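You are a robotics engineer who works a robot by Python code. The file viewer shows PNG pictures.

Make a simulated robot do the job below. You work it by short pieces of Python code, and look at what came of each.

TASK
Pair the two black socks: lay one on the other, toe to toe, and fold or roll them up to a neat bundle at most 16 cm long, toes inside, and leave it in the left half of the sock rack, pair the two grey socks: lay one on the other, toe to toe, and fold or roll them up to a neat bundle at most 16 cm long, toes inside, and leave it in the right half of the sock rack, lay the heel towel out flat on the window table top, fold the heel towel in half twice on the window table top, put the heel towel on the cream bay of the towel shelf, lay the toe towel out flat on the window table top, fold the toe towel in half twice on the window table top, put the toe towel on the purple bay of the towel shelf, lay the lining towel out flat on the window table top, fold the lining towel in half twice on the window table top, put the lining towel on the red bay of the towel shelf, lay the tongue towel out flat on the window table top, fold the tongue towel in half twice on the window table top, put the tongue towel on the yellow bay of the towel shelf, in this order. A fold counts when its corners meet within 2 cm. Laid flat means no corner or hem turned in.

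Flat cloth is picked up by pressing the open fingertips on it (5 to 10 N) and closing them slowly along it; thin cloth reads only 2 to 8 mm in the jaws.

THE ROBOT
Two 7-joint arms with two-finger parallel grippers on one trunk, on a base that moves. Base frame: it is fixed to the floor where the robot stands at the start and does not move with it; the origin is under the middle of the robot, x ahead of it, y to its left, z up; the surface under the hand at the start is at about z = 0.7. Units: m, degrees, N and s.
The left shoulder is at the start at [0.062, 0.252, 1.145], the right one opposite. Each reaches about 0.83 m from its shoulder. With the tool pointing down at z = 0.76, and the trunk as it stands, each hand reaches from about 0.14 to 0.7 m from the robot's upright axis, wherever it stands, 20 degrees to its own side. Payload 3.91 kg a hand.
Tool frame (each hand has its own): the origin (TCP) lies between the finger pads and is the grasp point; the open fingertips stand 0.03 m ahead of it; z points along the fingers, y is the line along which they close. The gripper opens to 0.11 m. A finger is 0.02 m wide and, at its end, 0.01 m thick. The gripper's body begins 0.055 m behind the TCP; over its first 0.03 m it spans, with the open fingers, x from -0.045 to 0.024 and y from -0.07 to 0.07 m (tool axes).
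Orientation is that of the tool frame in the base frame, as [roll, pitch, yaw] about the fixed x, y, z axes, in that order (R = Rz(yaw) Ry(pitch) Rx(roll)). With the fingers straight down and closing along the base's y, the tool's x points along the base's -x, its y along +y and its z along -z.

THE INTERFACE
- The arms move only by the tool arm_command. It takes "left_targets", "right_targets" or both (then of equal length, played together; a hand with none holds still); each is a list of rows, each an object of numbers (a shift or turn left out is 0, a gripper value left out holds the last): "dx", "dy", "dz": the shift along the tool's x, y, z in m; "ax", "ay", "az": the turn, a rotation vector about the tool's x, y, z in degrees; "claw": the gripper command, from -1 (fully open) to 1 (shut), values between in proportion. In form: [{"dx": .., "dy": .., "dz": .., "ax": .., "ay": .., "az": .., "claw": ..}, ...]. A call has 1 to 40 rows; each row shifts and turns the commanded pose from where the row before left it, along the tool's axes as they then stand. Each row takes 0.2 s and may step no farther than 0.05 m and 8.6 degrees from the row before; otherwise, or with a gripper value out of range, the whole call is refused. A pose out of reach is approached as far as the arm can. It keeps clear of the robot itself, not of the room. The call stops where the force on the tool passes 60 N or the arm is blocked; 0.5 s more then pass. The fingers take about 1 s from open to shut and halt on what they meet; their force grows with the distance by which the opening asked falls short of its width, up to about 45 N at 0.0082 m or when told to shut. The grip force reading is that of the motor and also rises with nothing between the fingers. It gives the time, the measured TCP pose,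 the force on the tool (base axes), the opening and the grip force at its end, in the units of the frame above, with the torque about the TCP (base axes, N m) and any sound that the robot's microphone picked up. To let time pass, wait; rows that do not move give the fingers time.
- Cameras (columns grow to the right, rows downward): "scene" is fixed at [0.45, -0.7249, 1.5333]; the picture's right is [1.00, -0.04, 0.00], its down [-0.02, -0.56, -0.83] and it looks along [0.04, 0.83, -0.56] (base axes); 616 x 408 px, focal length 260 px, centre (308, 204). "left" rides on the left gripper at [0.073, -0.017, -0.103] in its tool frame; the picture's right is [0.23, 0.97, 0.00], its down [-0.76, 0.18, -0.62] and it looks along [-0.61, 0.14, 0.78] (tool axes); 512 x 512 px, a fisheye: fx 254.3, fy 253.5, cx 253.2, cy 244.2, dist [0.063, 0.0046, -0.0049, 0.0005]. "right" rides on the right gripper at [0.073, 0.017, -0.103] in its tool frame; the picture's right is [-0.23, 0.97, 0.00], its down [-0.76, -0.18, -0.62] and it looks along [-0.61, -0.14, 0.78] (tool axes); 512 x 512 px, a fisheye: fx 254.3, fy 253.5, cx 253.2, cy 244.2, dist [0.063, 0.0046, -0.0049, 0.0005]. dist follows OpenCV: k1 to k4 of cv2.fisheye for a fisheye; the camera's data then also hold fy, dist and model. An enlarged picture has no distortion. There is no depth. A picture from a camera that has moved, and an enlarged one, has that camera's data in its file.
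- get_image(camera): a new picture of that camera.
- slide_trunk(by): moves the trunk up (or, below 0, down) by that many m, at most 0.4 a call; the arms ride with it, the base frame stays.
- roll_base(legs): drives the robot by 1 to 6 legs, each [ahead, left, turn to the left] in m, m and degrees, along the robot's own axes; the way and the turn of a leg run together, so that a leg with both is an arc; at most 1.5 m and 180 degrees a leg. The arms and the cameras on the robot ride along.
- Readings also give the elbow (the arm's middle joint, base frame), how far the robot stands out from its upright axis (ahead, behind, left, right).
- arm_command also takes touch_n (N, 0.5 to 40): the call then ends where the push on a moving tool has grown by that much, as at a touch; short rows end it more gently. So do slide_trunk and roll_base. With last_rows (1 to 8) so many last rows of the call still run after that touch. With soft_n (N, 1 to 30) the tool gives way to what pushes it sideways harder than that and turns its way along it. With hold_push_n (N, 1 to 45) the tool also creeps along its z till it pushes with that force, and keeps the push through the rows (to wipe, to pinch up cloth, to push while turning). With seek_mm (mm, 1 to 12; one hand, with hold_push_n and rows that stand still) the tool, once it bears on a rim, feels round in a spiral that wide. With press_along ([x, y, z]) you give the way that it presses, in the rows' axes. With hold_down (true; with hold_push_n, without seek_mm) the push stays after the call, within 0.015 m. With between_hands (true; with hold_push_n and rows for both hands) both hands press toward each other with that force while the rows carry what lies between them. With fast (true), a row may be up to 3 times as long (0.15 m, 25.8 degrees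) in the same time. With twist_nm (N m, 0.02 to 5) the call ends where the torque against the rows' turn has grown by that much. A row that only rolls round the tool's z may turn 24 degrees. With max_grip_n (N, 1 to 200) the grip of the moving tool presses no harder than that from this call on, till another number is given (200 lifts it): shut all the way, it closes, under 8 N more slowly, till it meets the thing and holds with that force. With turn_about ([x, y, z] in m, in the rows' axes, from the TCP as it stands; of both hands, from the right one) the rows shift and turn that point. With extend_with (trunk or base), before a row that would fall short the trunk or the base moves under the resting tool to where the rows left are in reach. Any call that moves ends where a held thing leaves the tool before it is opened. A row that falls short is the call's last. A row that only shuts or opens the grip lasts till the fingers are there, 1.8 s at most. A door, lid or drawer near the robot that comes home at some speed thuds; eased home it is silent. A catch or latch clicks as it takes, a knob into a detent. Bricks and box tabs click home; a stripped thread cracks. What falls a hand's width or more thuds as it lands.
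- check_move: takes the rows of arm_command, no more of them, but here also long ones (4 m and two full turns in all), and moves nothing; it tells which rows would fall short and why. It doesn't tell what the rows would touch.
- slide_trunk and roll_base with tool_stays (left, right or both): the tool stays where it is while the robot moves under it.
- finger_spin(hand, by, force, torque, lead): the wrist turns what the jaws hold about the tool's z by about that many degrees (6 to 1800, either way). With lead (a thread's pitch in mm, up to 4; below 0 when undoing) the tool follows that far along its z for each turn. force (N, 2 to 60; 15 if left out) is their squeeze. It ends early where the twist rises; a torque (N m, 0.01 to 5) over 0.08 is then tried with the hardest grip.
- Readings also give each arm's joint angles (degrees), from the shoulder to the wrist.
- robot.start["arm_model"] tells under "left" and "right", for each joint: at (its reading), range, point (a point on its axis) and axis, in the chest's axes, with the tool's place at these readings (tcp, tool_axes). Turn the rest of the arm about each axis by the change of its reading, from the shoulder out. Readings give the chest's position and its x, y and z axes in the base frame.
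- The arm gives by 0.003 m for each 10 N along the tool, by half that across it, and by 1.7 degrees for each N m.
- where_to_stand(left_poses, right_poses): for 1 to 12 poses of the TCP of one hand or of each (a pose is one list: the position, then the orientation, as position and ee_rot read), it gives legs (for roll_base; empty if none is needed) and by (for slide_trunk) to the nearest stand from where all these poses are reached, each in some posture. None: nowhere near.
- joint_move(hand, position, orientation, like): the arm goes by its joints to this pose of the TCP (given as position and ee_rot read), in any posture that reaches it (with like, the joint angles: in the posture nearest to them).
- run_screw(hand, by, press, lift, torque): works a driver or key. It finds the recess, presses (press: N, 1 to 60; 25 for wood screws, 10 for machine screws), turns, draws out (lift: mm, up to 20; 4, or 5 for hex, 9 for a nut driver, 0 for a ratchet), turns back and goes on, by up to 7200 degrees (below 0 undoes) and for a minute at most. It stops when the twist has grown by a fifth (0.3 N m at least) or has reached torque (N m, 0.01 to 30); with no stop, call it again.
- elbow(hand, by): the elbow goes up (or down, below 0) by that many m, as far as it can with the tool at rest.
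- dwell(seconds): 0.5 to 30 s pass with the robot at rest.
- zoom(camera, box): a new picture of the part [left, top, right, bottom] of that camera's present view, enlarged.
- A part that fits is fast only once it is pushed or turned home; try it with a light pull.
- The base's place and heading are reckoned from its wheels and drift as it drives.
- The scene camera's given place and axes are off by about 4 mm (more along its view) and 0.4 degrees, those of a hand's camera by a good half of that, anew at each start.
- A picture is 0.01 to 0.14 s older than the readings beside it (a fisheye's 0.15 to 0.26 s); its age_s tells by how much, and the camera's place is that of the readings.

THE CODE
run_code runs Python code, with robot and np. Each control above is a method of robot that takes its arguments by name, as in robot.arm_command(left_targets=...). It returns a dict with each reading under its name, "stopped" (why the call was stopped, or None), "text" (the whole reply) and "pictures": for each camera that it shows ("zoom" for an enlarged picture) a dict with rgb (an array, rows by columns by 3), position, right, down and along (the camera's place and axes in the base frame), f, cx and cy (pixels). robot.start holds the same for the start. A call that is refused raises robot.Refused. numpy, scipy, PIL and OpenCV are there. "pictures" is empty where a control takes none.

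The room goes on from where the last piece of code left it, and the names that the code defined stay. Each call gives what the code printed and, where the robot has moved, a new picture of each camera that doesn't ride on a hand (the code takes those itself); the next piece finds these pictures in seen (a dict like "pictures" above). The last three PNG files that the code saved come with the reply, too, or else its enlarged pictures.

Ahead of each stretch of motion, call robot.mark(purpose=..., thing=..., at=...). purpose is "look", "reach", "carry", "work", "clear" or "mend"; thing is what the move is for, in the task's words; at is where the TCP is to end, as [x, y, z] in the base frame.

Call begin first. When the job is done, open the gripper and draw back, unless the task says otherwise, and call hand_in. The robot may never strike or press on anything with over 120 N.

Request:
begin()

```text
The code runs in /workdir/runs/start0.
clock: 0.0
left_position: [0.3684, 0.2964, 1.3817]
left_ee_rot: [180.0, 0.0, -180.0]
left_force: [-0.2, 0.4, -0.1]
left_moment: [0.0, -0.02, -0.02]
left_finger_gap: 0.1103
left_gripper_force: 0.1
left_joint angles: [14.8, 143.9, 48.3, 80.8, -35.7, 115.2, -146.3]
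left_elbow: [0.1381, 0.4296, 1.4166]
right_position: [0.3634, -0.038, 1.3748]
right_ee_rot: [179.9, 0.1, 180.0]
right_force: [0.1, -0.7, -0.1]
right_moment: [-0.05, 0.04, 0.03]
right_finger_gap: 0.1102
right_gripper_force: 0.0
right_joint angles: [169.6, 10.9, -88.8, 69.8, 139.3, -115.2, 71.2]
right_elbow: [0.2588, -0.2835, 1.4108]
trunk travel left (down, up): [-0.408, 0.106]
robot x, y, heading: [0.0007, 0.0006, -0.2]
stands out: [0.421, 0.288, 0.511, 0.352]
chest position: [0.0442, -0.0001, 1.1544]
chest axes: [[0.8989, 0.0, -0.4382], [0.0, 1.0, 0.0], [0.4382, 0.0, 0.8989]]
at 0 s; pictures: scene
```

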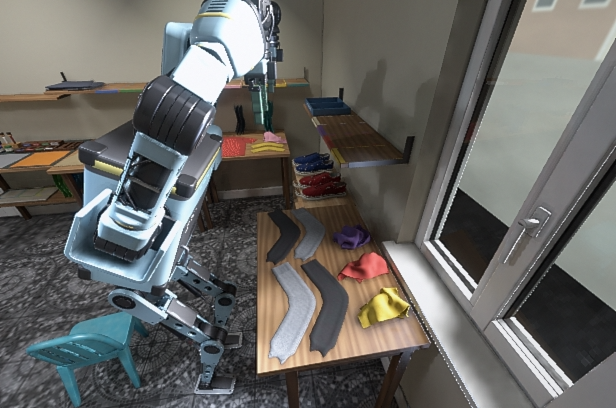

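```python
from PIL import Image
import json
def save(p,name):
    Image.fromarray(np.asarray(p['rgb']).astype(np.uint8)).save(name)
print({k:(v if k not in('pictures','text') else '') for k,v in robot.start.items()})
z=robot.zoom(camera='scene',box=[240,180,450,390]); print(z['text']); save(z['pictures']['zoom'],'a.png')
for c in('left','right'):
    r=robot.get_image(camera=c); save(r['pictures'][c],c+'.png'); print({k:v for k,v in r['pictures'][c].items() if k!='rgb'})
```

```text
{'stopped': None, 'text': '', 'clock': 0.0, 'left_position': [0.3684, 0.2964, 1.3817], 'left_ee_rot': [180.0, 0.0, -180.0], 'left_force': [-0.2, 0.4, -0.1], 'left_moment': [0.0, -0.02, -0.02], 'left_finger_gap': 0.1103, 'left_gripper_force': 0.1, 'left_joint angles': [14.8, 143.9, 48.3, 80.8, -35.7, 115.2, -146.3], 'left_elbow': [0.1381, 0.4296, 1.4166], 'right_position': [0.3634, -0.038, 1.3748], 'right_ee_rot': [179.9, 0.1, 180.0], 'right_force': [0.1, -0.7, -0.1], 'right_moment': [-0.05, 0.04, 0.03], 'right_finger_gap': 0.1102, 'right_gripper_force': 0.0, 'right_joint angles': [169.6, 10.9, -88.8, 69.8, 139.3, -115.2, 71.2], 'right_elbow': [0.2588, -0.2835, 1.4108], 'trunk travel left (down, up)': [-0.408, 0.106], 'robot x, y, heading': [0.0007, 0.0006, -0.2], 'stands out': [0.421, 0.288, 0.511, 0.352], 'chest position': [0.0442, -0.0001, 1.1544], 'chest axes': [[0.8989, 0.0, -0.4382], [0.0, 1.0, 0.0], [0.4382, 0.0, 0.8989]], 'pictures': '', 'arm_model': {'left': {'at': [14.82, 143.93, 48.31, 80.81, -35.74, 115.16, -146.31], 'range': [[-66.0, 170.0], [-23.0, 147.0], [-147.0, 147.0], [2.0, 144.0], [-164.0, 164.0], [-115.0, 115.0], [-172.0, 172.0]], 'point': [[0.02, 0.182, 0.0], [0.02, 0.252, 0.0], [-0.0006, 0.3108, 0.078], [-0.0329, 0.4298, 0.2779], [0.0067, 0.4008, 0.3682], [0.1091, 0.296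, 0.517], [0.1332, 0.296, 0.4676]], 'axis': [[0.0, -1.0, 0.0], [0.9667, 0.0, 0.2559], [0.2068, -0.5887, -0.7814], [0.8221, 0.5376, -0.1875], [-0.4906, 0.5018, -0.7124], [0.4985, 0.8322, 0.2429], [-0.4383, 0.0002, 0.8988]], 'slides': [False, False, False, False, False, False, False], 'tcp': [0.1924, 0.296, 0.3463], 'tool_axes': [[-0.8988, -0.0002, -0.4383], [-0.0001, 1.0, -0.0003], [0.4383, -0.0002, -0.8988]]}, 'right': {'at': [169.62, 10.88, -88.84, 69.82, 139.25, -115.16, 71.21], 'range': [[-66.0, 170.0], [-23.0, 147.0], [-147.0, 147.0], [2.0, 144.0], [-164.0, 164.0], [-115.0, 115.0], [-172.0, 172.0]], 'point': [[0.02, -0.182, 0.0], [0.02, -0.252, 0.0], [0.0377, -0.2708, 0.0964], [0.0793, -0.2854, 0.3271], [0.0915, -0.2167, 0.4026], [0.107, -0.0378, 0.5093], [0.1311, -0.0377, 0.4599]], 'axis': [[0.0, -1.0, 0.0], [0.9836, 0.0, -0.1802], [0.177, -0.1888, 0.9659], [-0.9841, -0.0199, 0.1764], [0.0743, 0.8564, 0.5109], [0.8508, -0.3217, 0.4155], [0.4392, 0.0013, -0.8984]], 'slides': [False, False, False, False, False, False, False], 'tcp': [0.1904, -0.0375, 0.3386], 'tool_axes': [[-0.8984, -0.0004, -0.4392], [-0.001, 1.0, 0.001], [0.4392, 0.0013, -0.8984]]}}}
1.94 times; it has an f, cx and cy of its own
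{'position': array([0.2943, 0.2782, 1.4825]), 'right': array([-2.282e-01,  9.736e-01, -4.000e-04]), 'down': array([0.7611, 0.1786, 0.6236]), 'along': array([ 0.6072,  0.142 , -0.7818]), 'f': 254.3, 'cx': 253.2, 'cy': 244.2, 'fy': 253.5, 'dist': array([ 0.063 ,  0.0046, -0.0049,  0.0005]), 'model': 'fisheye', 'age_s': 0.189}
{'position': array([ 0.2884, -0.0187,  1.4786]), 'right': array([0.2261, 0.9741, 0.0016]), 'down': array([ 0.7612, -0.1777,  0.6237]), 'along': array([ 0.6078, -0.1398, -0.7817]), 'f': 254.3, 'cx': 253.2, 'cy': 244.2, 'fy': 253.5, 'dist': array([ 0.063 ,  0.0046, -0.0049,  0.0005]), 'model': 'fisheye', 'age_s': 0.246}
at 0 s; pictures: a.png, left.png, right.png
```

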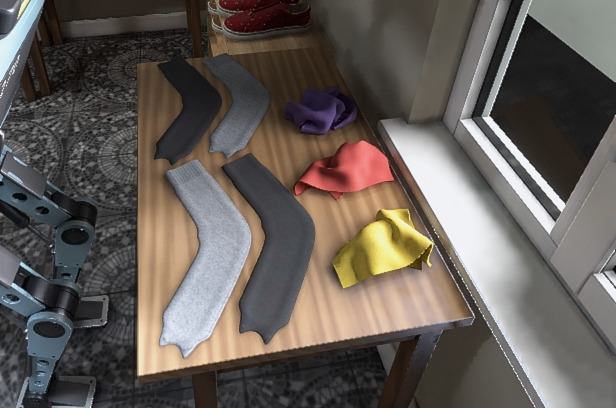

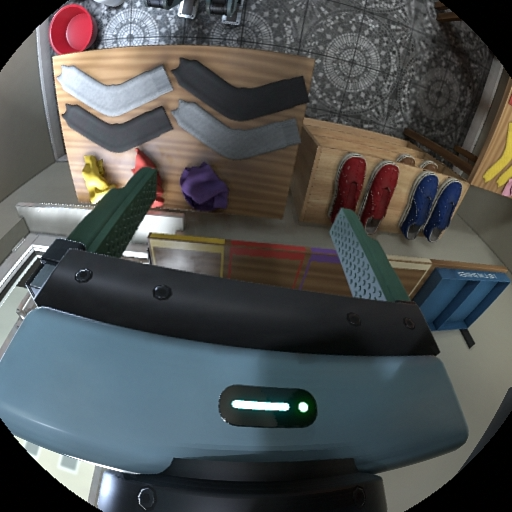

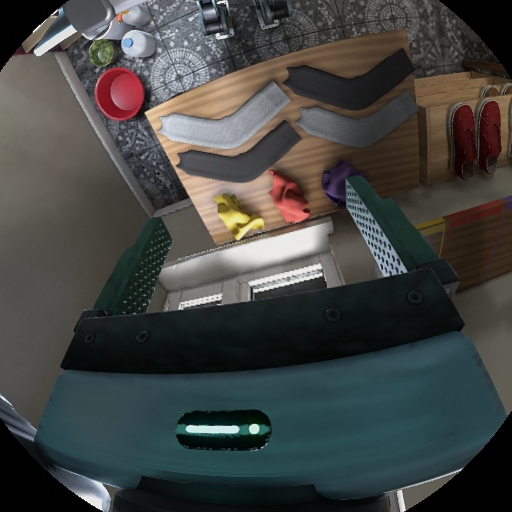

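```python
z=robot.zoom(camera='scene',box=[285,80,425,180]); print(z['text']); save(z['pictures']['zoom'],'a.png')
z=robot.zoom(camera='scene',box=[205,95,310,175]); print(z['text']); save(z['pictures']['zoom'],'b.png')
z=robot.zoom(camera='scene',box=[0,60,320,220]); print(z['text']); save(z['pictures']['zoom'],'c.png')
```

```text
4.08 times; it has an f, cx and cy of its own
5.10 times; it has an f, cx and cy of its own
1.92 times; it has an f, cx and cy of its own
at 0 s; pictures: a.png, b.png, c.png
```

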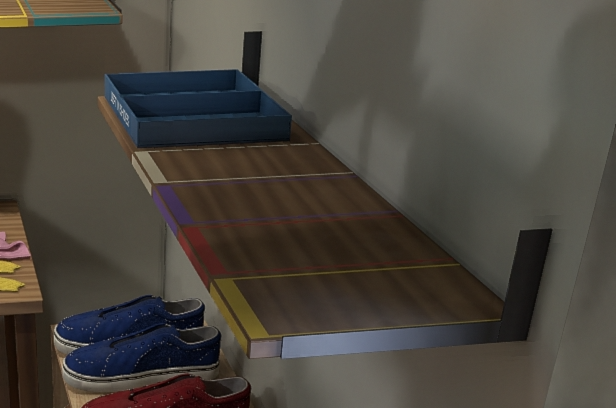

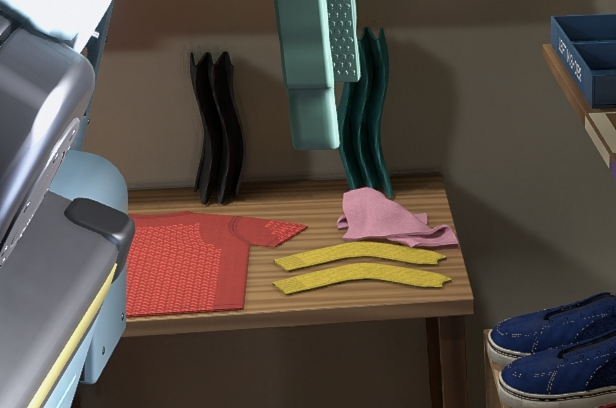

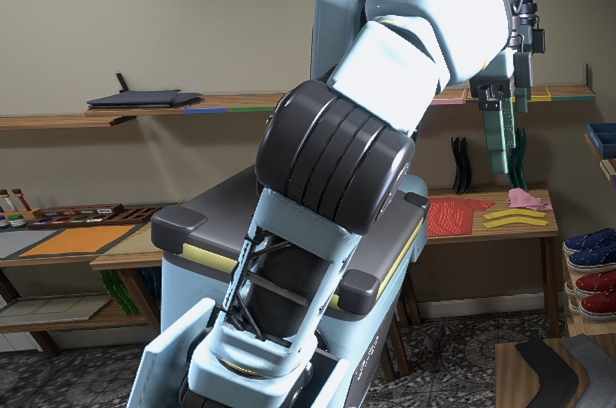

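```python
z=robot.zoom(camera='left',box=[390,220,512,350]); print(z['text']); save(z['pictures']['zoom'],'a.png')
z=robot.zoom(camera='left',box=[130,190,450,330]); print(z['text']); save(z['pictures']['zoom'],'b.png')
z=robot.zoom(camera='right',box=[200,140,380,260]); print(z['text']); save(z['pictures']['zoom'],'c.png')
print({k:v for k,v in z['pictures']['zoom'].items() if k!='rgb'})
```

```text
2.10 times; it has an f, cx and cy of its own
1.34 times; it has an f, cx and cy of its own
2.57 times; it has an f, cx and cy of its own
{'position': array([ 0.2884, -0.0187,  1.4786]), 'right': array([0.2261, 0.9741, 0.0016]), 'down': array([ 0.7612, -0.1777,  0.6237]), 'along': array([ 0.6078, -0.1398, -0.7817]), 'f': 652.3, 'cx': 144.7, 'cy': 385.1, 'age_s': 0.246}
at 0 s; pictures: a.png, b.png, c.png
```

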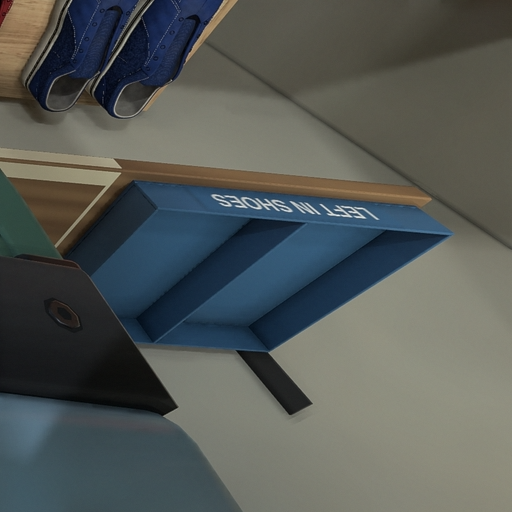

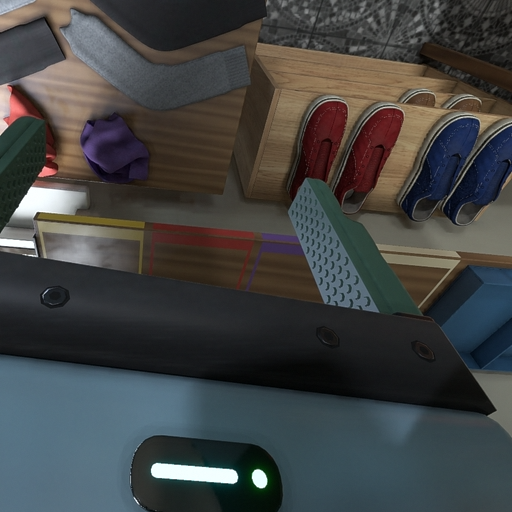

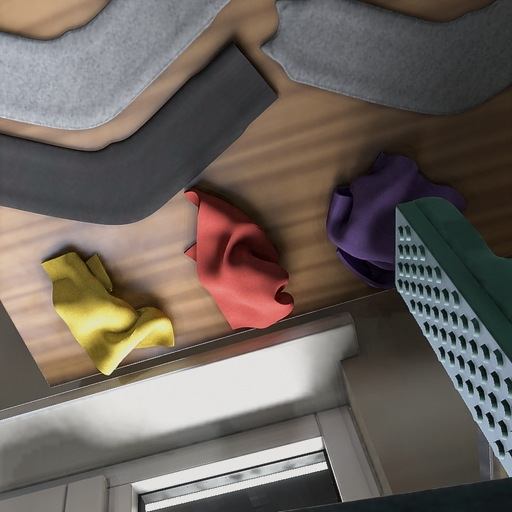

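```python
z=robot.zoom(camera='scene',box=[370,220,540,408]); print(z['text']); save(z['pictures']['zoom'],'a.png')
z=robot.zoom(camera='scene',box=[260,140,400,260]); print(z['text']); save(z['pictures']['zoom'],'b.png')
z=robot.zoom(camera='left',box=[40,20,330,250]); print(z['text']); save(z['pictures']['zoom'],'c.png')
```

```text
2.17 times; it has an f, cx and cy of its own
3.40 times; it has an f, cx and cy of its own
0.79 times; it has an f, cx and cy of its own
at 0 s; pictures: a.png, b.png, c.png
```

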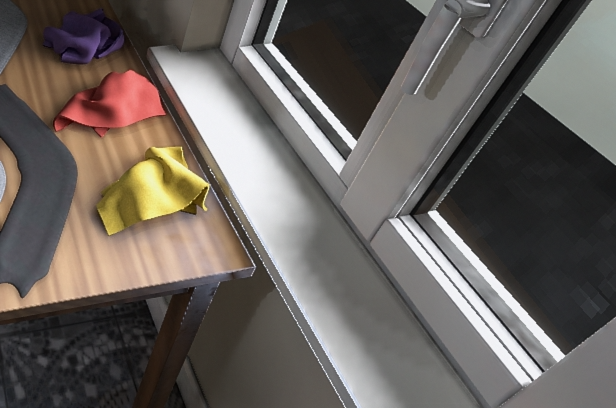

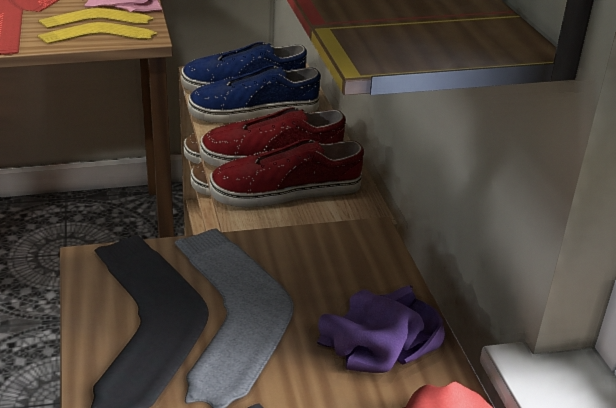

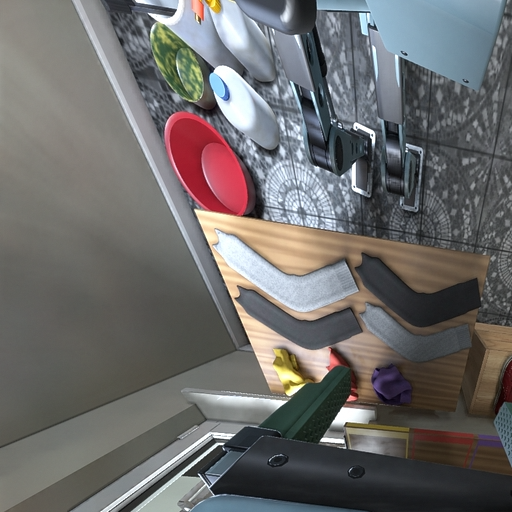

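```python
z=robot.zoom(camera='left',box=[170,130,330,260]); print(z['text']); save(z['pictures']['zoom'],'a.png')
z=robot.zoom(camera='left',box=[300,90,512,260]); print(z['text']); save(z['pictures']['zoom'],'b.png')
z=robot.zoom(camera='scene',box=[180,260,440,408]); print(z['text']); save(z['pictures']['zoom'],'c.png')
```

```text
2.94 times; it has an f, cx and cy of its own
1.33 times; it has an f, cx and cy of its own
2.37 times; it has an f, cx and cy of its own
at 0 s; pictures: a.png, b.png, c.png
```

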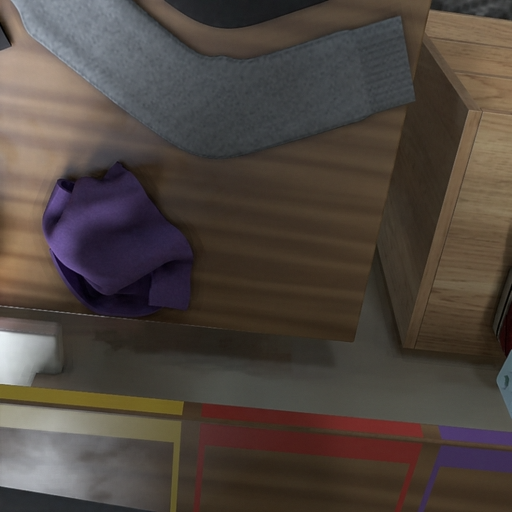

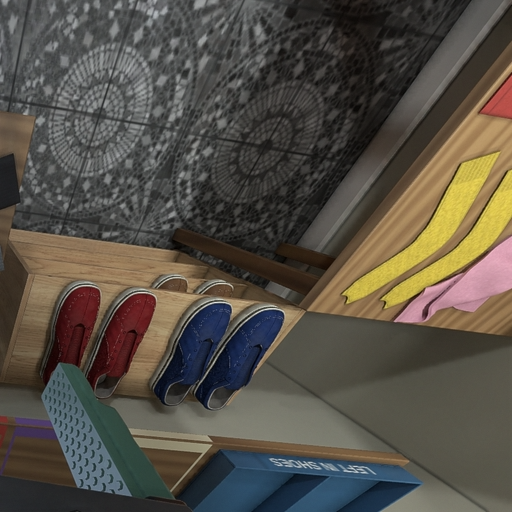

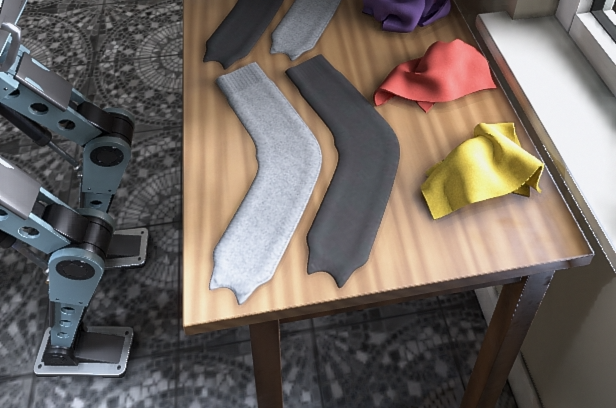

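```python
z=robot.zoom(camera='scene',box=[0,125,130,225]); print(z['text']); save(z['pictures']['zoom'],'a.png')
z=robot.zoom(camera='scene',box=[0,60,130,130]); print(z['text']); save(z['pictures']['zoom'],'b.png')
z=robot.zoom(camera='scene',box=[0,220,270,408]); print(z['text']); save(z['pictures']['zoom'],'c.png')
```

```text
4.08 times; it has an f, cx and cy of its own
4.74 times; it has an f, cx and cy of its own
2.17 times; it has an f, cx and cy of its own
at 0 s; pictures: a.png, b.png, c.png
```

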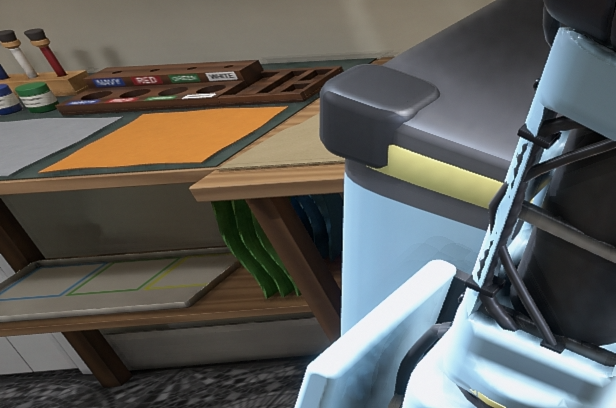

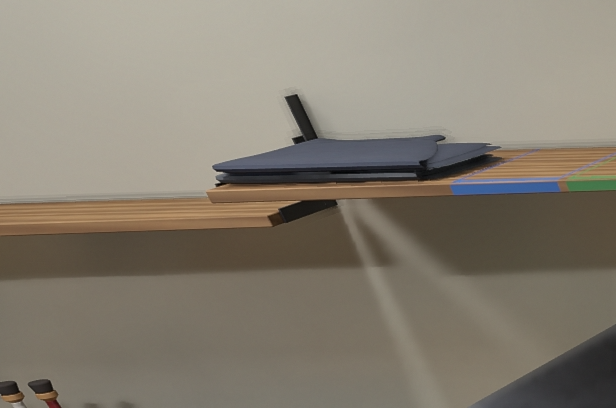

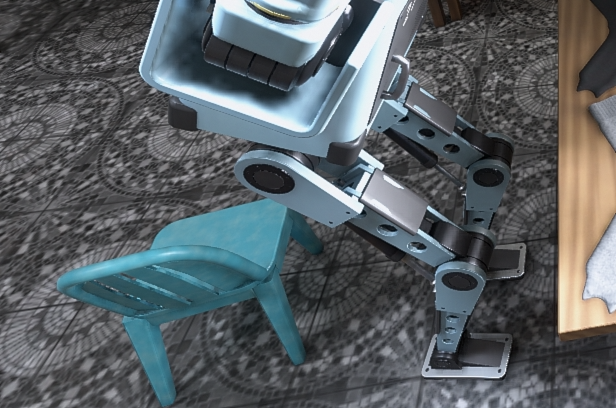

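```python
z=robot.zoom(camera='right',box=[40,0,260,140]); print(z['text']); save(z['pictures']['zoom'],'a.png')
z=robot.zoom(camera='scene',box=[200,55,330,130]); print(z['text']); save(z['pictures']['zoom'],'b.png')
z=robot.zoom(camera='left',box=[440,60,512,220]); print(z['text']); save(z['pictures']['zoom'],'c.png')
```

```text
0.92 times; it has an f, cx and cy of its own
4.74 times; it has an f, cx and cy of its own
0.99 times; it has an f, cx and cy of its own
at 0 s; pictures: a.png, b.png, c.png
```

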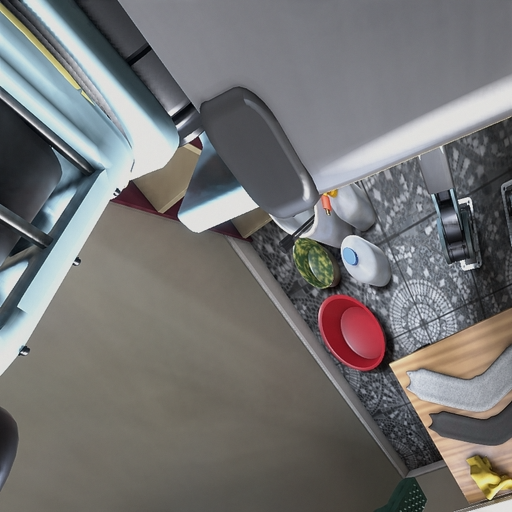

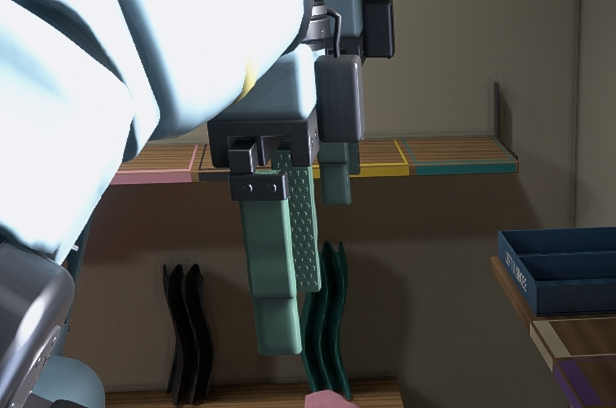

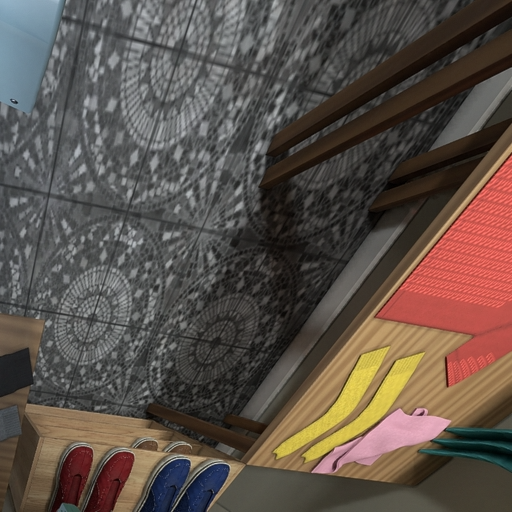

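```python
import cv2
from scipy.spatial.transform import Rotation as Rot
def ray(p,u,v):
    if p.get('model')=='fisheye':
        K=np.array([[p['f'],0,p['cx']],[0,p['fy'],p['cy']],[0,0,1.]])
        xd=(u-p['cx'])/p['f']; yd=(v-p['cy'])/p['fy']; rd=np.hypot(xd,yd); k=p['dist']; th=rd
        for _ in range(20):
            f=th*(1+k[0]*th**2+k[1]*th**4+k[2]*th**6+k[3]*th**8)-rd
            th-=f/(1+3*k[0]*th**2+5*k[1]*th**4+7*k[2]*th**6+9*k[3]*th**8)
        s=np.sin(th)/max(rd,1e-9); d=np.array([xd*s,yd*s,np.cos(th)])
    else:
        d=np.array([(u-p['cx'])/p['f'],(v-p['cy'])/p.get('fy',p['f']),1.])
    w=d[0]*np.array(p['right'])+d[1]*np.array(p['down'])+d[2]*np.array(p['along'])
    return np.array(p['position']),w/np.linalg.norm(w)
def onz(p,u,v,z):
    o,d=ray(p,u,v); return o+d*(z-o[2])/d[2]
def proj(p,X):
    X=np.asarray(X,float); D=X-np.array(p['position'])
    x=D@np.array(p['right']); y=D@np.array(p['down']); z=D@np.array(p['along'])
    if p.get('model')=='fisheye':
        r=np.hypot(x,y); th=np.arctan2(r,z); k=p['dist']
        rd=th*(1+k[0]*th**2+k[1]*th**4+k[2]*th**6+k[3]*th**8)
        return np.stack([p['cx']+p['f']*rd*x/np.maximum(r,1e-9),p['cy']+p['fy']*rd*y/np.maximum(r,1e-9)],-1)
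    return np.stack([p['cx']+p['f']*x/z,p['cy']+p.get('fy',p['f'])*y/z],-1)
def tri(*obs):
    A=np.zeros((3,3));b=np.zeros(3);R=[]
    for p,u,v in obs:
        o,d=ray(p,u,v); M=np.eye(3)-np.outer(d,d); A+=M;b+=M@o;R.append((o,M))
    X=np.linalg.solve(A,b); return X.round(4),[round(float(np.linalg.norm(M@(X-o))),4) for o,M in R]
def topview(p,z,x0,x1,y0,y1,res=0.001,grid=0.05):
    # image up = +x, image left = +y
    xs=np.arange(x1,x0,-res); ys=np.arange(y1,y0,-res)
    Y,X=np.meshgrid(ys,xs); P=np.stack([X,Y,np.full_like(X,z)],-1)
    uv=proj(p,P).astype(np.float32)
    im=cv2.remap(np.asarray(p['rgb']).astype(np.uint8),uv[...,0],uv[...,1],cv2.INTER_CUBIC)
    im=np.ascontiguousarray(im)
    if grid:
        for gx in np.arange(np.ceil(x0/grid)*grid,x1,grid):
            r=int(round((x1-gx)/res))
            cv2.putText(im,'%.2f'%gx,(2,r+4),cv2.FONT_HERSHEY_SIMPLEX,0.4,(0,255,255),1)
            for gy in np.arange(np.ceil(y0/grid)*grid,y1,grid):
                c=int(round((y1-gy)/res)); cv2.drawMarker(im,(c,r),(0,255,255),cv2.MARKER_CROSS,5,1)
        for gy in np.arange(np.ceil(y0/grid)*grid,y1,grid):
            c=int(round((y1-gy)/res)); cv2.putText(im,'%.2f'%gy,(c-16,10),cv2.FONT_HERSHEY_SIMPLEX,0.35,(0,255,255),1)
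    return im
def sv(im,name): Image.fromarray(im).save(name)
def zoom(c,box): return robot.zoom(camera=c,box=box)['pictures']['zoom']
def img(c): return robot.get_image(camera=c)['pictures'][c]
S0=img('scene');L0=img('left');R0=img('right')
print({k:v for k,v in S0.items() if k!='rgb'})
ZS=zoom('scene',[240,190,450,385]); ZL=zoom('left',[45,35,325,230]); ZR=zoom('right',[140,20,425,250])
sv(topview(ZS,0.7,0.2,0.85,-0.5,0.55),'a.png');sv(topview(ZL,0.7,0.2,0.85,-0.5,0.55),'b.png');sv(topview(ZR,0.7,0.2,0.85,-0.5,0.55),'c.png')
```

```text
{'position': array([ 0.45  , -0.7249,  1.5333]), 'right': array([ 0.999 , -0.0443,  0.    ]), 'down': array([-0.0248, -0.5597, -0.8283]), 'along': array([ 0.0367,  0.8275, -0.5603]), 'f': 259.8, 'cx': 308.0, 'cy': 204.0, 'age_s': 0.121}
at 0 s; pictures: a.png, b.png, c.png
```

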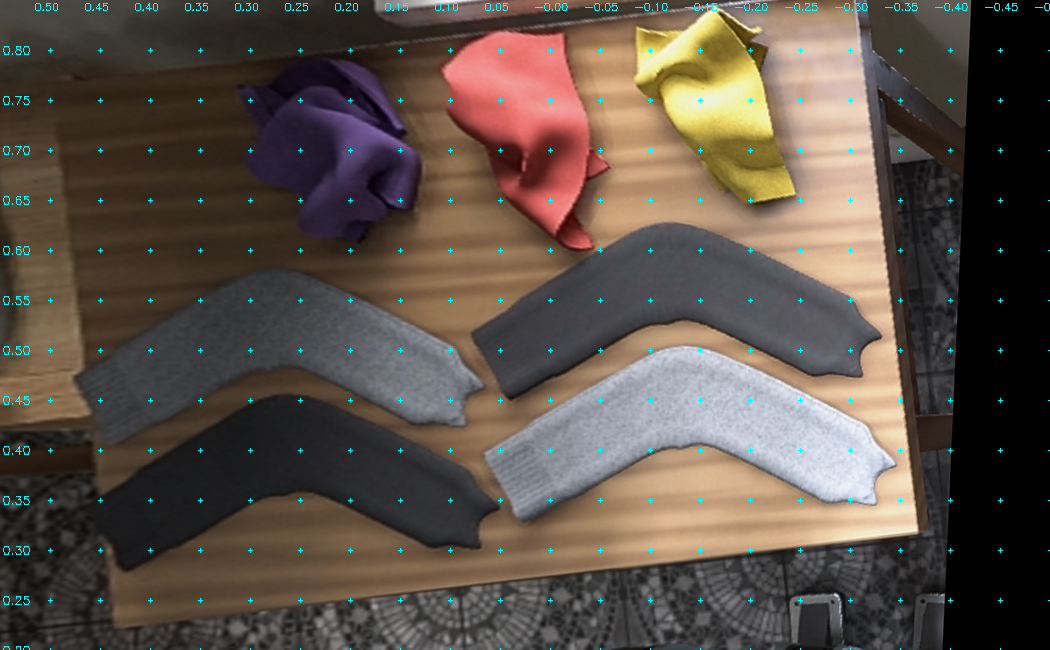

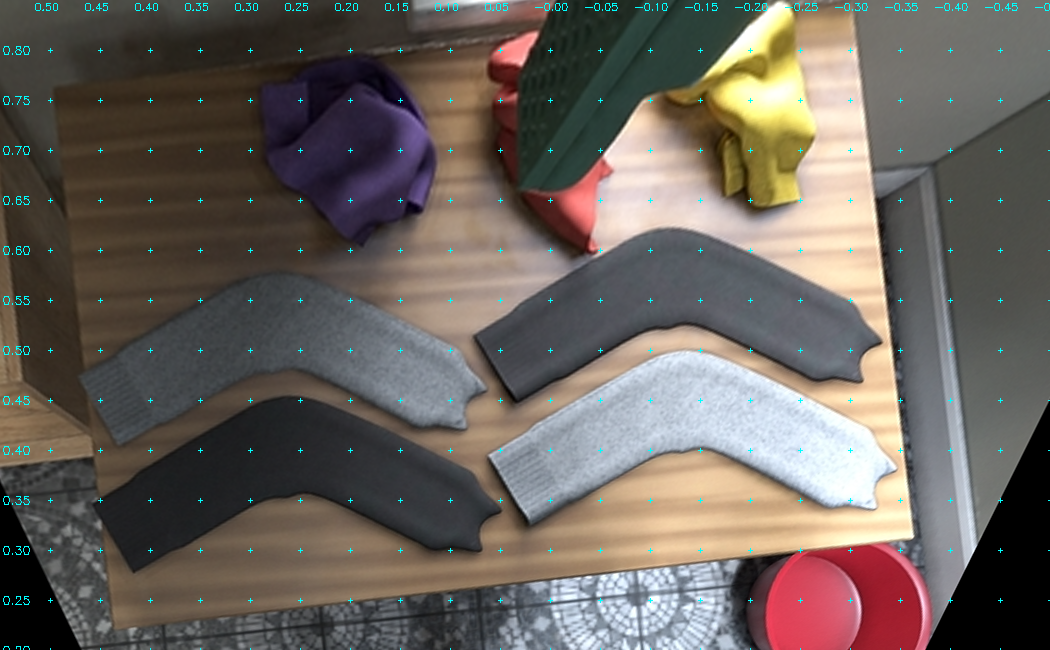

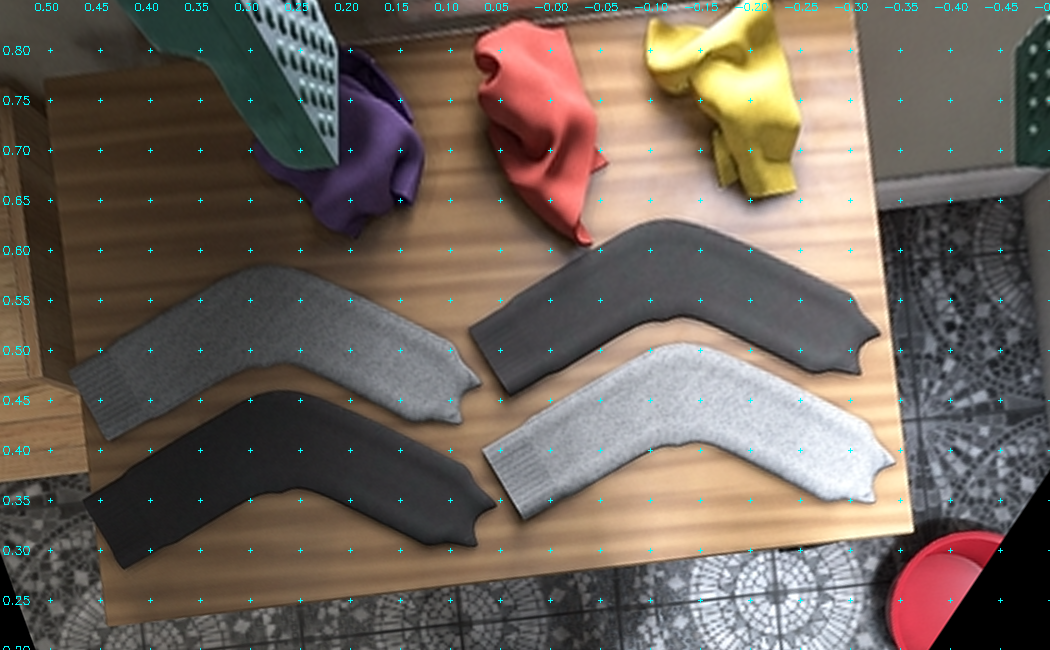

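```python
ZSs=zoom('scene',[295,88,420,175]); ZLs=zoom('left',[130,200,330,320]); ZLr=zoom('left',[390,235,512,345]); ZSr=zoom('scene',[298,88,360,130])
save(ZSs,'a.png');save(ZLs,'b.png');save(ZLr,'c.png')
```

```text
at 0 s; pictures: a.png, b.png, c.png
```

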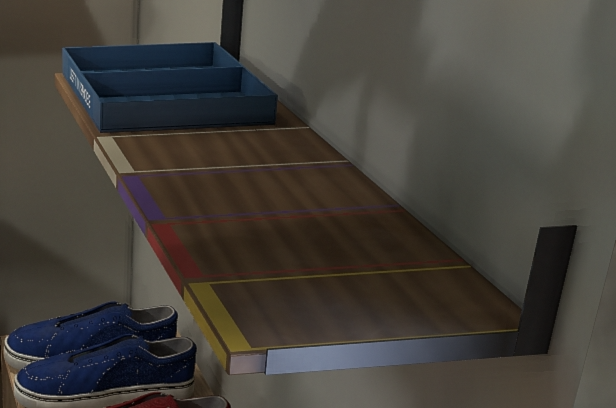

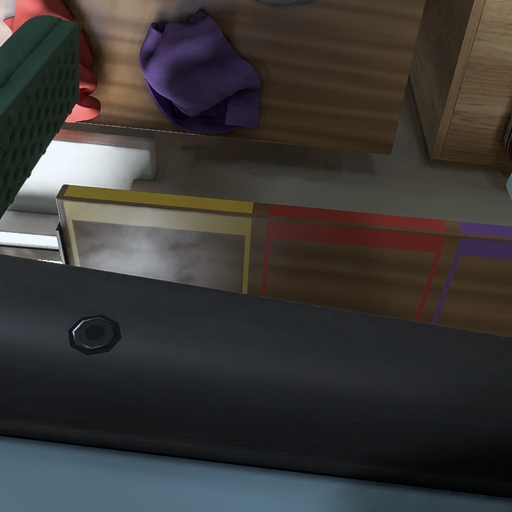

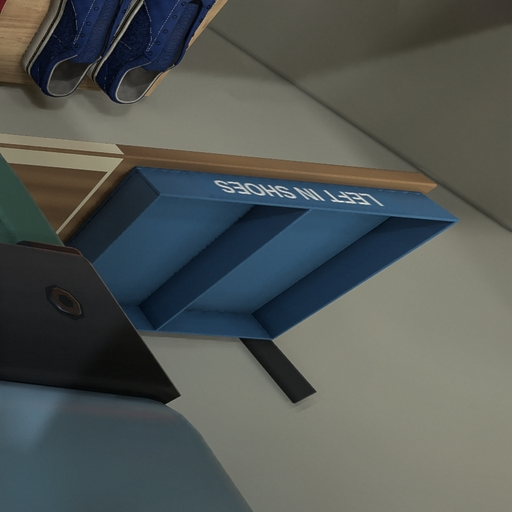

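```python
save(ZSr,'a.png')
ZRs=zoom('right',[390,170,512,310]);save(ZRs,'b.png')
```

```text
at 0 s; pictures: a.png, b.png
```

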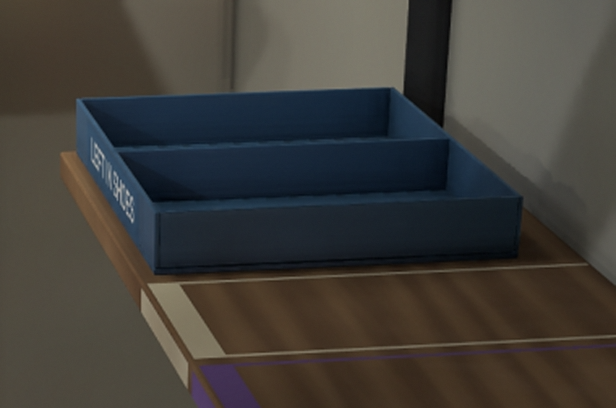

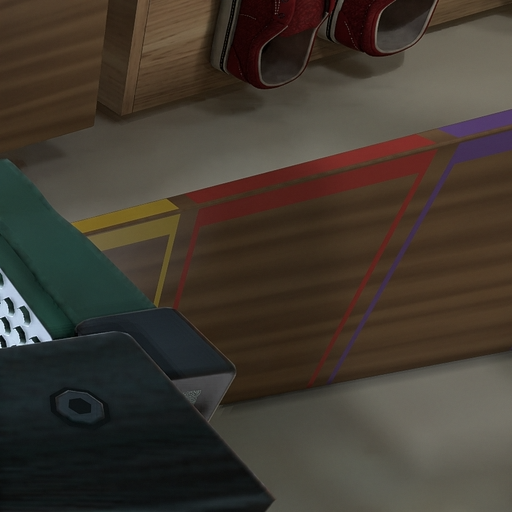

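```python
print('shelf FR top',tri((ZSs,230,352),(ZLs,59,198)))
print('rack FR top',tri((ZSr,157,203),(ZLr,160,196)))
print('rack FL top',tri((ZSr,77,99),(ZLr,458,220)))
print('rack BL top',tri((ZSr,391,87),(ZLr,274,339)))
print('rack Fmid top',tri((ZSr,113,148),(ZLr,309,209)))
print('rack Bmid top',tri((ZSr,449,139),(ZLr,157,331)))
print('rack FR bot',tri((ZSr,155,274),(ZLr,136,167)))
print('shelf FL top',tri((ZSr,62,153),(ZLr,437,185)))
zs=1.205
```

```text
shelf FR top (array([0.609 , 0.1487, 1.1196]), [0.0018, 0.0018])
rack FR top (array([0.5458, 0.765 , 1.1613]), [0.0009, 0.0009])
rack FL top (array([0.5117, 1.0613, 1.1569]), [0.0009, 0.0009])
rack BL top (array([0.7266, 1.0887, 1.1564]), [0.0003, 0.0003])
rack Fmid top (array([0.5284, 0.907 , 1.1604]), [0.0007, 0.0007])
rack Bmid top (array([0.7436, 0.9432, 1.1554]), [0.0006, 0.0006])
rack FR bot (array([0.5467, 0.7721, 1.1206]), [0.0007, 0.0007])
shelf FL top (array([0.5018, 1.0761, 1.1189]), [0.0009, 0.0009])
at 0 s; pictures: none, as the robot has not moved
```

```python
sv(topview(ZSs,1.119,0.45,0.9,0.1,1.15),'a.png')
print(robot.where_to_stand(left_poses=[[0.62,1.0,1.22,180,0,180]]))
print(robot.where_to_stand(left_poses=[[0.62,1.0,1.2,180,-45,180]]))
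```

```text
{'stopped': None, 'text': 'legs: [[0.15, 0.75, 0.0]]\nby: 0.0', 'legs': [[0.15, 0.75, 0.0]], 'by': 0.0, 'pictures': {}}
{'stopped': None, 'text': 'legs: [[0.15, 0.75, 0.0], [0.0, 0.0, -15.0]]\nby: 0.0', 'legs': [[0.15, 0.75, 0.0], [0.0, 0.0, -15.0]], 'by': 0.0, 'pictures': {}}
at 0 s; pictures: scene, a.png
```

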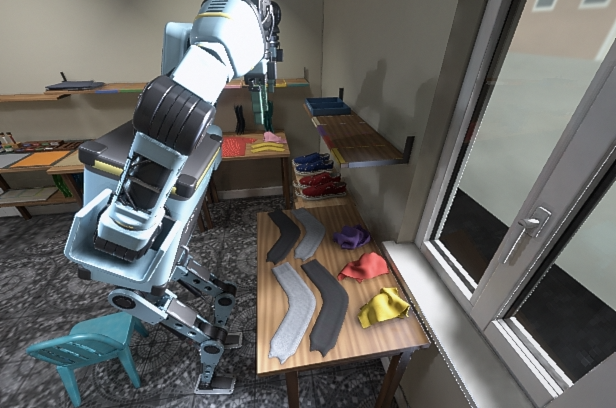

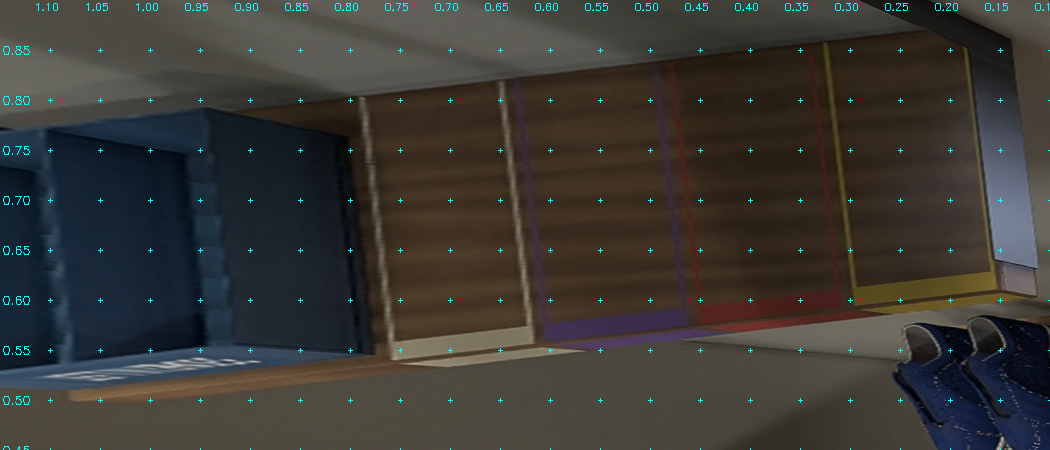

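```python
from scipy.spatial.transform import Slerp
from scipy.interpolate import PchipInterpolator, CubicSpline
st=dict(robot.start)
def upd(r,show=True):
    global st
    for k,v in r.items():
        if k not in('pictures','text'): st[k]=v
    if show:
        print('t',st['clock'],'stopped:',r.get('stopped'))
        for h in('left','right'):
            print(' ',h,st[h+'_position'],st[h+'_ee_rot'],'F',st[h+'_force'],'gap',st[h+'_finger_gap'],'gf',st[h+'_gripper_force'],'q',st[h+'_joint angles'],'el',st[h+'_elbow'])
    return r
def P(h): return np.array(st[h+'_position'],float)
def Q(h): return Rot.from_euler('xyz',st[h+'_ee_rot'],degrees=True)
RD=Rot.from_euler('xyz',[180,0,180],degrees=True)
def down(yaw=0,tilt=0,tdir=0):
    # yaw about base z from the standard down pose; tilt: fingers lean toward base direction tdir (deg)
    a=np.radians(tdir); ax=np.array([np.sin(a),-np.cos(a),0])
    return Rot.from_rotvec(ax*np.radians(tilt))*Rot.from_euler('z',yaw,degrees=True)*RD
def claw(g): return float(np.clip(1-g/0.055,-1,1))
def rows_from(p0,q0,ps,qs,cs):
    rows=[];p=np.array(p0);q=q0
    for pp,qq,c in zip(ps,qs,cs):
        d=q.inv().apply(pp-p); a=(q.inv()*qq).as_rotvec(degrees=True)
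        r=dict(dx=float(d[0]),dy=float(d[1]),dz=float(d[2]),ax=float(a[0]),ay=float(a[1]),az=float(a[2]))
        if c is not None: r['claw']=float(c)
        rows.append(r);p=pp;q=qq
    return rows
def path(h,wps,ns,p0=None,q0=None):
    """wps: list of (pos,rot or None,gap or None); ns: rows per leg. Smooth (pchip) through the points."""
    p0=P(h) if p0 is None else np.array(p0); q0=Q(h) if q0 is None else q0
    T=np.concatenate([[0],np.cumsum(ns)]); pts=[p0]+[np.array(w[0],float) for w in wps]
    qs=[q0]
    for w in wps: qs.append(w[1] if w[1] is not None else qs[-1])
    t=np.arange(1,T[-1]+1)
    ps=PchipInterpolator(T,np.array(pts))(t) if len(wps)>1 else p0+np.outer(t/T[-1],pts[1]-p0)
    sl=Slerp(T,Rot.concatenate(qs))(t)
    cs=[None]*len(t)
    for i,w in enumerate(wps):
        if len(w)>2 and w[2] is not None: cs[T[i]]=claw(w[2])
    return rows_from(p0,q0,ps,[sl[i] for i in range(len(t))],cs)
def lim(rows): return max(np.linalg.norm([r.get(k,0) for k in('dx','dy','dz')]) for r in rows),max(np.linalg.norm([r.get(k,0) for k in('ax','ay','az')]) for r in rows)
def go(left=None,right=None,ns=None,check=False,show=True,**kw):
    a={}
    if left: a['left_targets']=path('left',left,ns)
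    if right: a['right_targets']=path('right',right,ns)
    if check:
        print({k:np.round(lim(v),3) for k,v in a.items()}); print(robot.check_move(**a)['text']); return
    return upd(robot.arm_command(**a,**kw),show)
ZT=0.70
Z1=zoom('scene',[262,200,330,268]);Z2=zoom('scene',[262,255,355,370])
ZL2=zoom('left',[165,50,315,165]); ZR2=zoom('right',[150,75,310,190])
sv(topview(ZL2,0.702,0.25,0.62,0.0,0.5,res=0.0005),'a.png');sv(topview(ZR2,0.702,0.3,0.67,-0.38,0.12,res=0.0005),'b.png')
go(left=[([0.502,0.025,0.77],down(28),0.05)],right=[([0.515,-0.265,0.77],down(-20),0.05)],ns=[16],check=True)
```

```text
{'left_targets': array([0.043, 1.75 ]), 'right_targets': array([0.041, 1.25 ])}
left hand would fall short: row 11, 12, 13, 14, 15, 16 (row 11: joint 2 at its end (1 is at the shoulder); short by 0.018 m and 1.0 degrees; another posture of the arm reaches the last pose; with extend_with the robot looks for a place from which the rows are in reach)
at 0 s; pictures: scene, a.png, b.png
```

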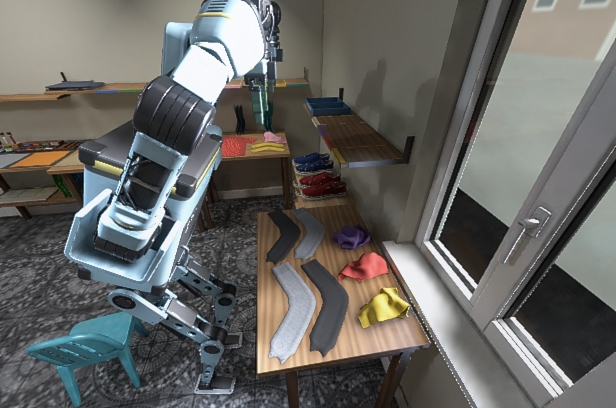

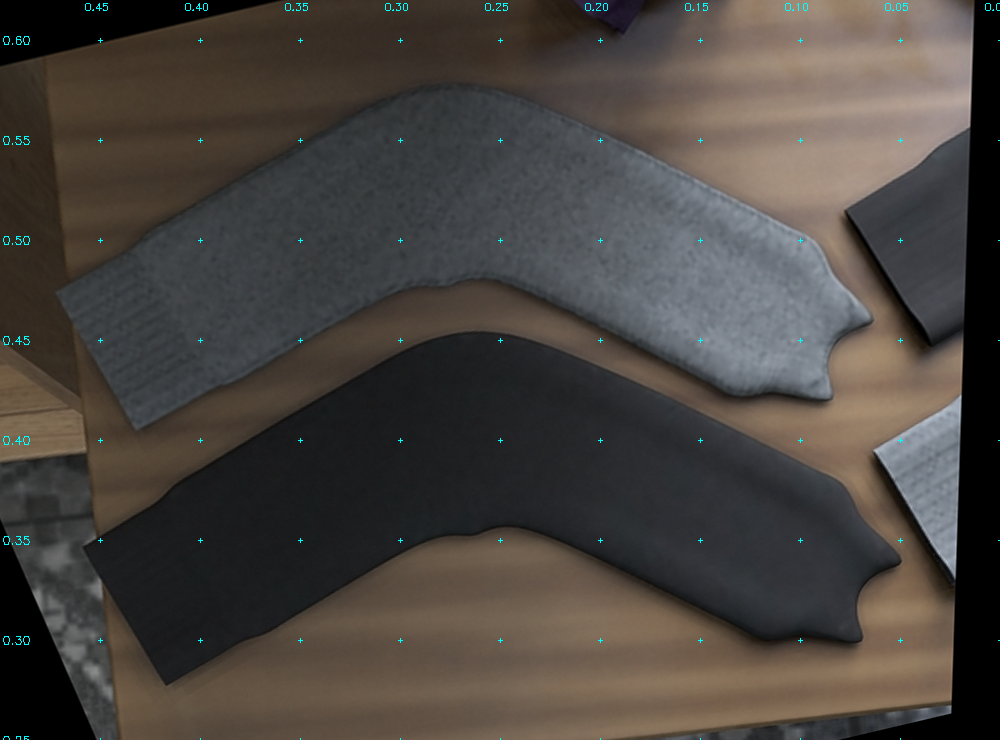

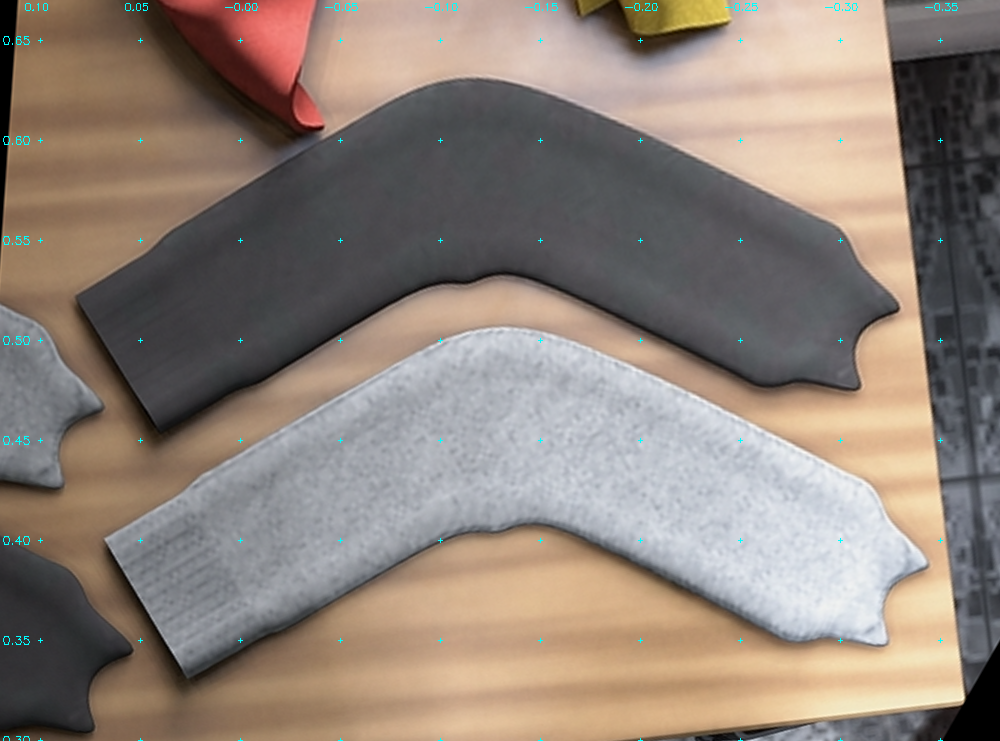

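```python
from scipy.optimize import least_squares
AM=robot.start['arm_model']
def chest():
    return np.array(st['chest position']),np.array(st['chest axes']).T
def fk(h,q,ch=None):
    m=AM[h]; R=np.eye(3);t=np.zeros(3);pts=[]
    for i in range(7):
        a=np.array(m['axis'][i]);a=a/np.linalg.norm(a);p=np.array(m['point'][i])
        pts.append(R@p+t)
        Ri=Rot.from_rotvec(a*np.radians(q[i]-m['at'][i])).as_matrix()
        t=R@(p-Ri@p)+t;R=R@Ri
    cp,cR=chest() if ch is None else ch
    return cp+cR@(R@np.array(m['tcp'])+t),Rot.from_matrix(cR@R@np.array(m['tool_axes']).T),np.array([cp+cR@p for p in pts])
def ik(h,p,R,q0,w=0.0005,ch=None):
    rg=np.array(AM[h]['range']);q0=np.clip(np.array(q0,float),rg[:,0]+1,rg[:,1]-1)
    def f(q):
        a,b,_=fk(h,q,ch); return np.concatenate([(a-p)*100,(b*R.inv()).as_rotvec()*20,(q-q0)*w])
    s=least_squares(f,q0,bounds=(rg[:,0],rg[:,1])); return s.x.round(1),round(float(np.linalg.norm(s.fun[:6])),3)
for h in('left','right'):
    a,b,pts=fk(h,st[h+'_joint angles']);print(a,b.as_euler('xyz',degrees=True),pts.round(3))
rng=np.random.default_rng(0)
for h,p,R in(('left',[0.502,0.025,0.77],down(28)),('right',[0.515,-0.265,0.77],down(-20))):
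    rg=np.array(AM[h]['range']);out=[]
    for i in range(25):
        q,e=ik(h,np.array(p),R,rng.uniform(rg[:,0],rg[:,1]))
        if e<0.1: out.append((q.tolist(),fk(h,q)[2][3].round(3).tolist()))
    for o in sorted(out): print(h,o)
```

```text
[0.36883192 0.29607905 1.38125658] [-1.79945444e+02 -6.62223819e-02 -1.79975965e+02] [[0.062 0.182 1.146]
 [0.062 0.252 1.146]
 [0.078 0.311 1.225]
 [0.136 0.43  1.419]
 [0.212 0.401 1.482]
 [0.369 0.296 1.571]
 [0.369 0.296 1.516]]
[ 0.36356707 -0.03774226  1.37548518] [ 1.79892217e+02 -4.40304034e-03 -1.79936088e+02] [[ 0.062 -0.182  1.146]
 [ 0.062 -0.252  1.146]
 [ 0.12  -0.271  1.225]
 [ 0.259 -0.286  1.414]
 [ 0.303 -0.217  1.476]
 [ 0.364 -0.038  1.565]
 [ 0.364 -0.038  1.511]]
left ([51.0, -23.0, -12.4, 80.2, -15.7, -109.9, 44.2], [0.217, 0.116, 0.883])
left ([51.8, -20.0, -16.0, 80.2, -10.8, -110.6, 47.6], [0.223, 0.13, 0.879])
left ([70.3, 5.8, -55.7, 80.2, 39.2, -102.0, 82.1], [0.307, 0.261, 0.919])
left ([71.0, 6.3, -56.8, 80.2, 40.4, -101.4, 82.8], [0.31, 0.263, 0.922])
left ([78.8, 10.3, -69.0, 80.2, 51.7, -94.7, 89.3], [0.334, 0.284, 0.953])
left ([82.7, 11.5, -74.8, 80.1, -123.3, 91.1, -88.2], [0.344, 0.29, 0.97])
left ([99.1, 12.4, -98.8, 80.1, -104.6, 75.3, -81.1], [0.378, 0.294, 1.045])
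left ([105.5, 10.9, -108.3, 80.1, -97.3, 68.5, -79.7], [0.387, 0.287, 1.076])
left ([114.0, 7.0, -121.4, 80.1, 93.8, -58.5, 100.6], [0.395, 0.267, 1.119])
left ([117.1, 4.9, -126.4, 80.1, -81.5, 54.6, -79.9], [0.396, 0.256, 1.134])
left ([122.0, 0.7, -134.8, 80.1, -72.5, 47.8, -81.9], [0.396, 0.235, 1.16])
left ([128.2, -6.9, -147.0, 80.1, 124.4, -38.3, 91.3], [0.388, 0.196, 1.191])
right ([-66.0, 138.9, 59.8, 91.6, 87.3, -58.6, 71.6], [0.329, -0.451, 1.121])
right ([-59.5, 142.5, 49.2, 91.6, 93.4, -51.9, 71.6], [0.341, -0.437, 1.148])
right ([-59.4, 142.6, 49.0, 91.6, 93.5, -51.8, 71.6], [0.341, -0.436, 1.149])
right ([-58.8, 143.0, 48.0, 91.6, -86.0, 51.2, -108.4], [0.342, -0.435, 1.151])
right ([-54.1, 147.0, 39.5, 91.6, 100.2, -45.2, 70.5], [0.351, -0.417, 1.173])
right ([56.6, -23.0, 29.1, 91.6, 145.4, 107.6, 171.2], [0.243, -0.136, 0.89])
right ([59.1, 30.3, -34.6, 91.6, 42.6, -103.2, 51.2], [0.244, -0.405, 0.911])
right ([63.7, 35.0, -43.5, 91.6, -130.6, 98.5, -124.1], [0.253, -0.426, 0.934])
right ([79.3, 43.2, -68.9, 91.6, 64.0, -85.3, 64.5], [0.278, -0.46, 0.998])
right ([87.8, 44.8, -81.4, 91.6, 69.7, -79.1, 67.2], [0.291, -0.466, 1.028])
right ([99.9, 44.8, -99.0, 91.6, 77.3, -70.3, 69.9], [0.308, -0.466, 1.07])
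right ([106.9, 43.5, -109.3, 91.6, 82.0, -64.8, 71.0], [0.318, -0.461, 1.095])
right ([107.8, 43.3, -110.6, 91.6, -97.4, 64.1, -108.9], [0.319, -0.46, 1.098])
right ([113.2, 41.5, -118.9, 91.6, 86.6, -59.3, 71.6], [0.328, -0.453, 1.118])
right ([115.5, 40.4, -122.6, 91.6, -91.5, 57.2, -108.3], [0.332, -0.449, 1.127])
right ([124.4, 34.5, -137.7, 91.6, 98.0, -47.2, 71.0], [0.348, -0.424, 1.166])
at 0 s; pictures: none, as the robot has not moved
```

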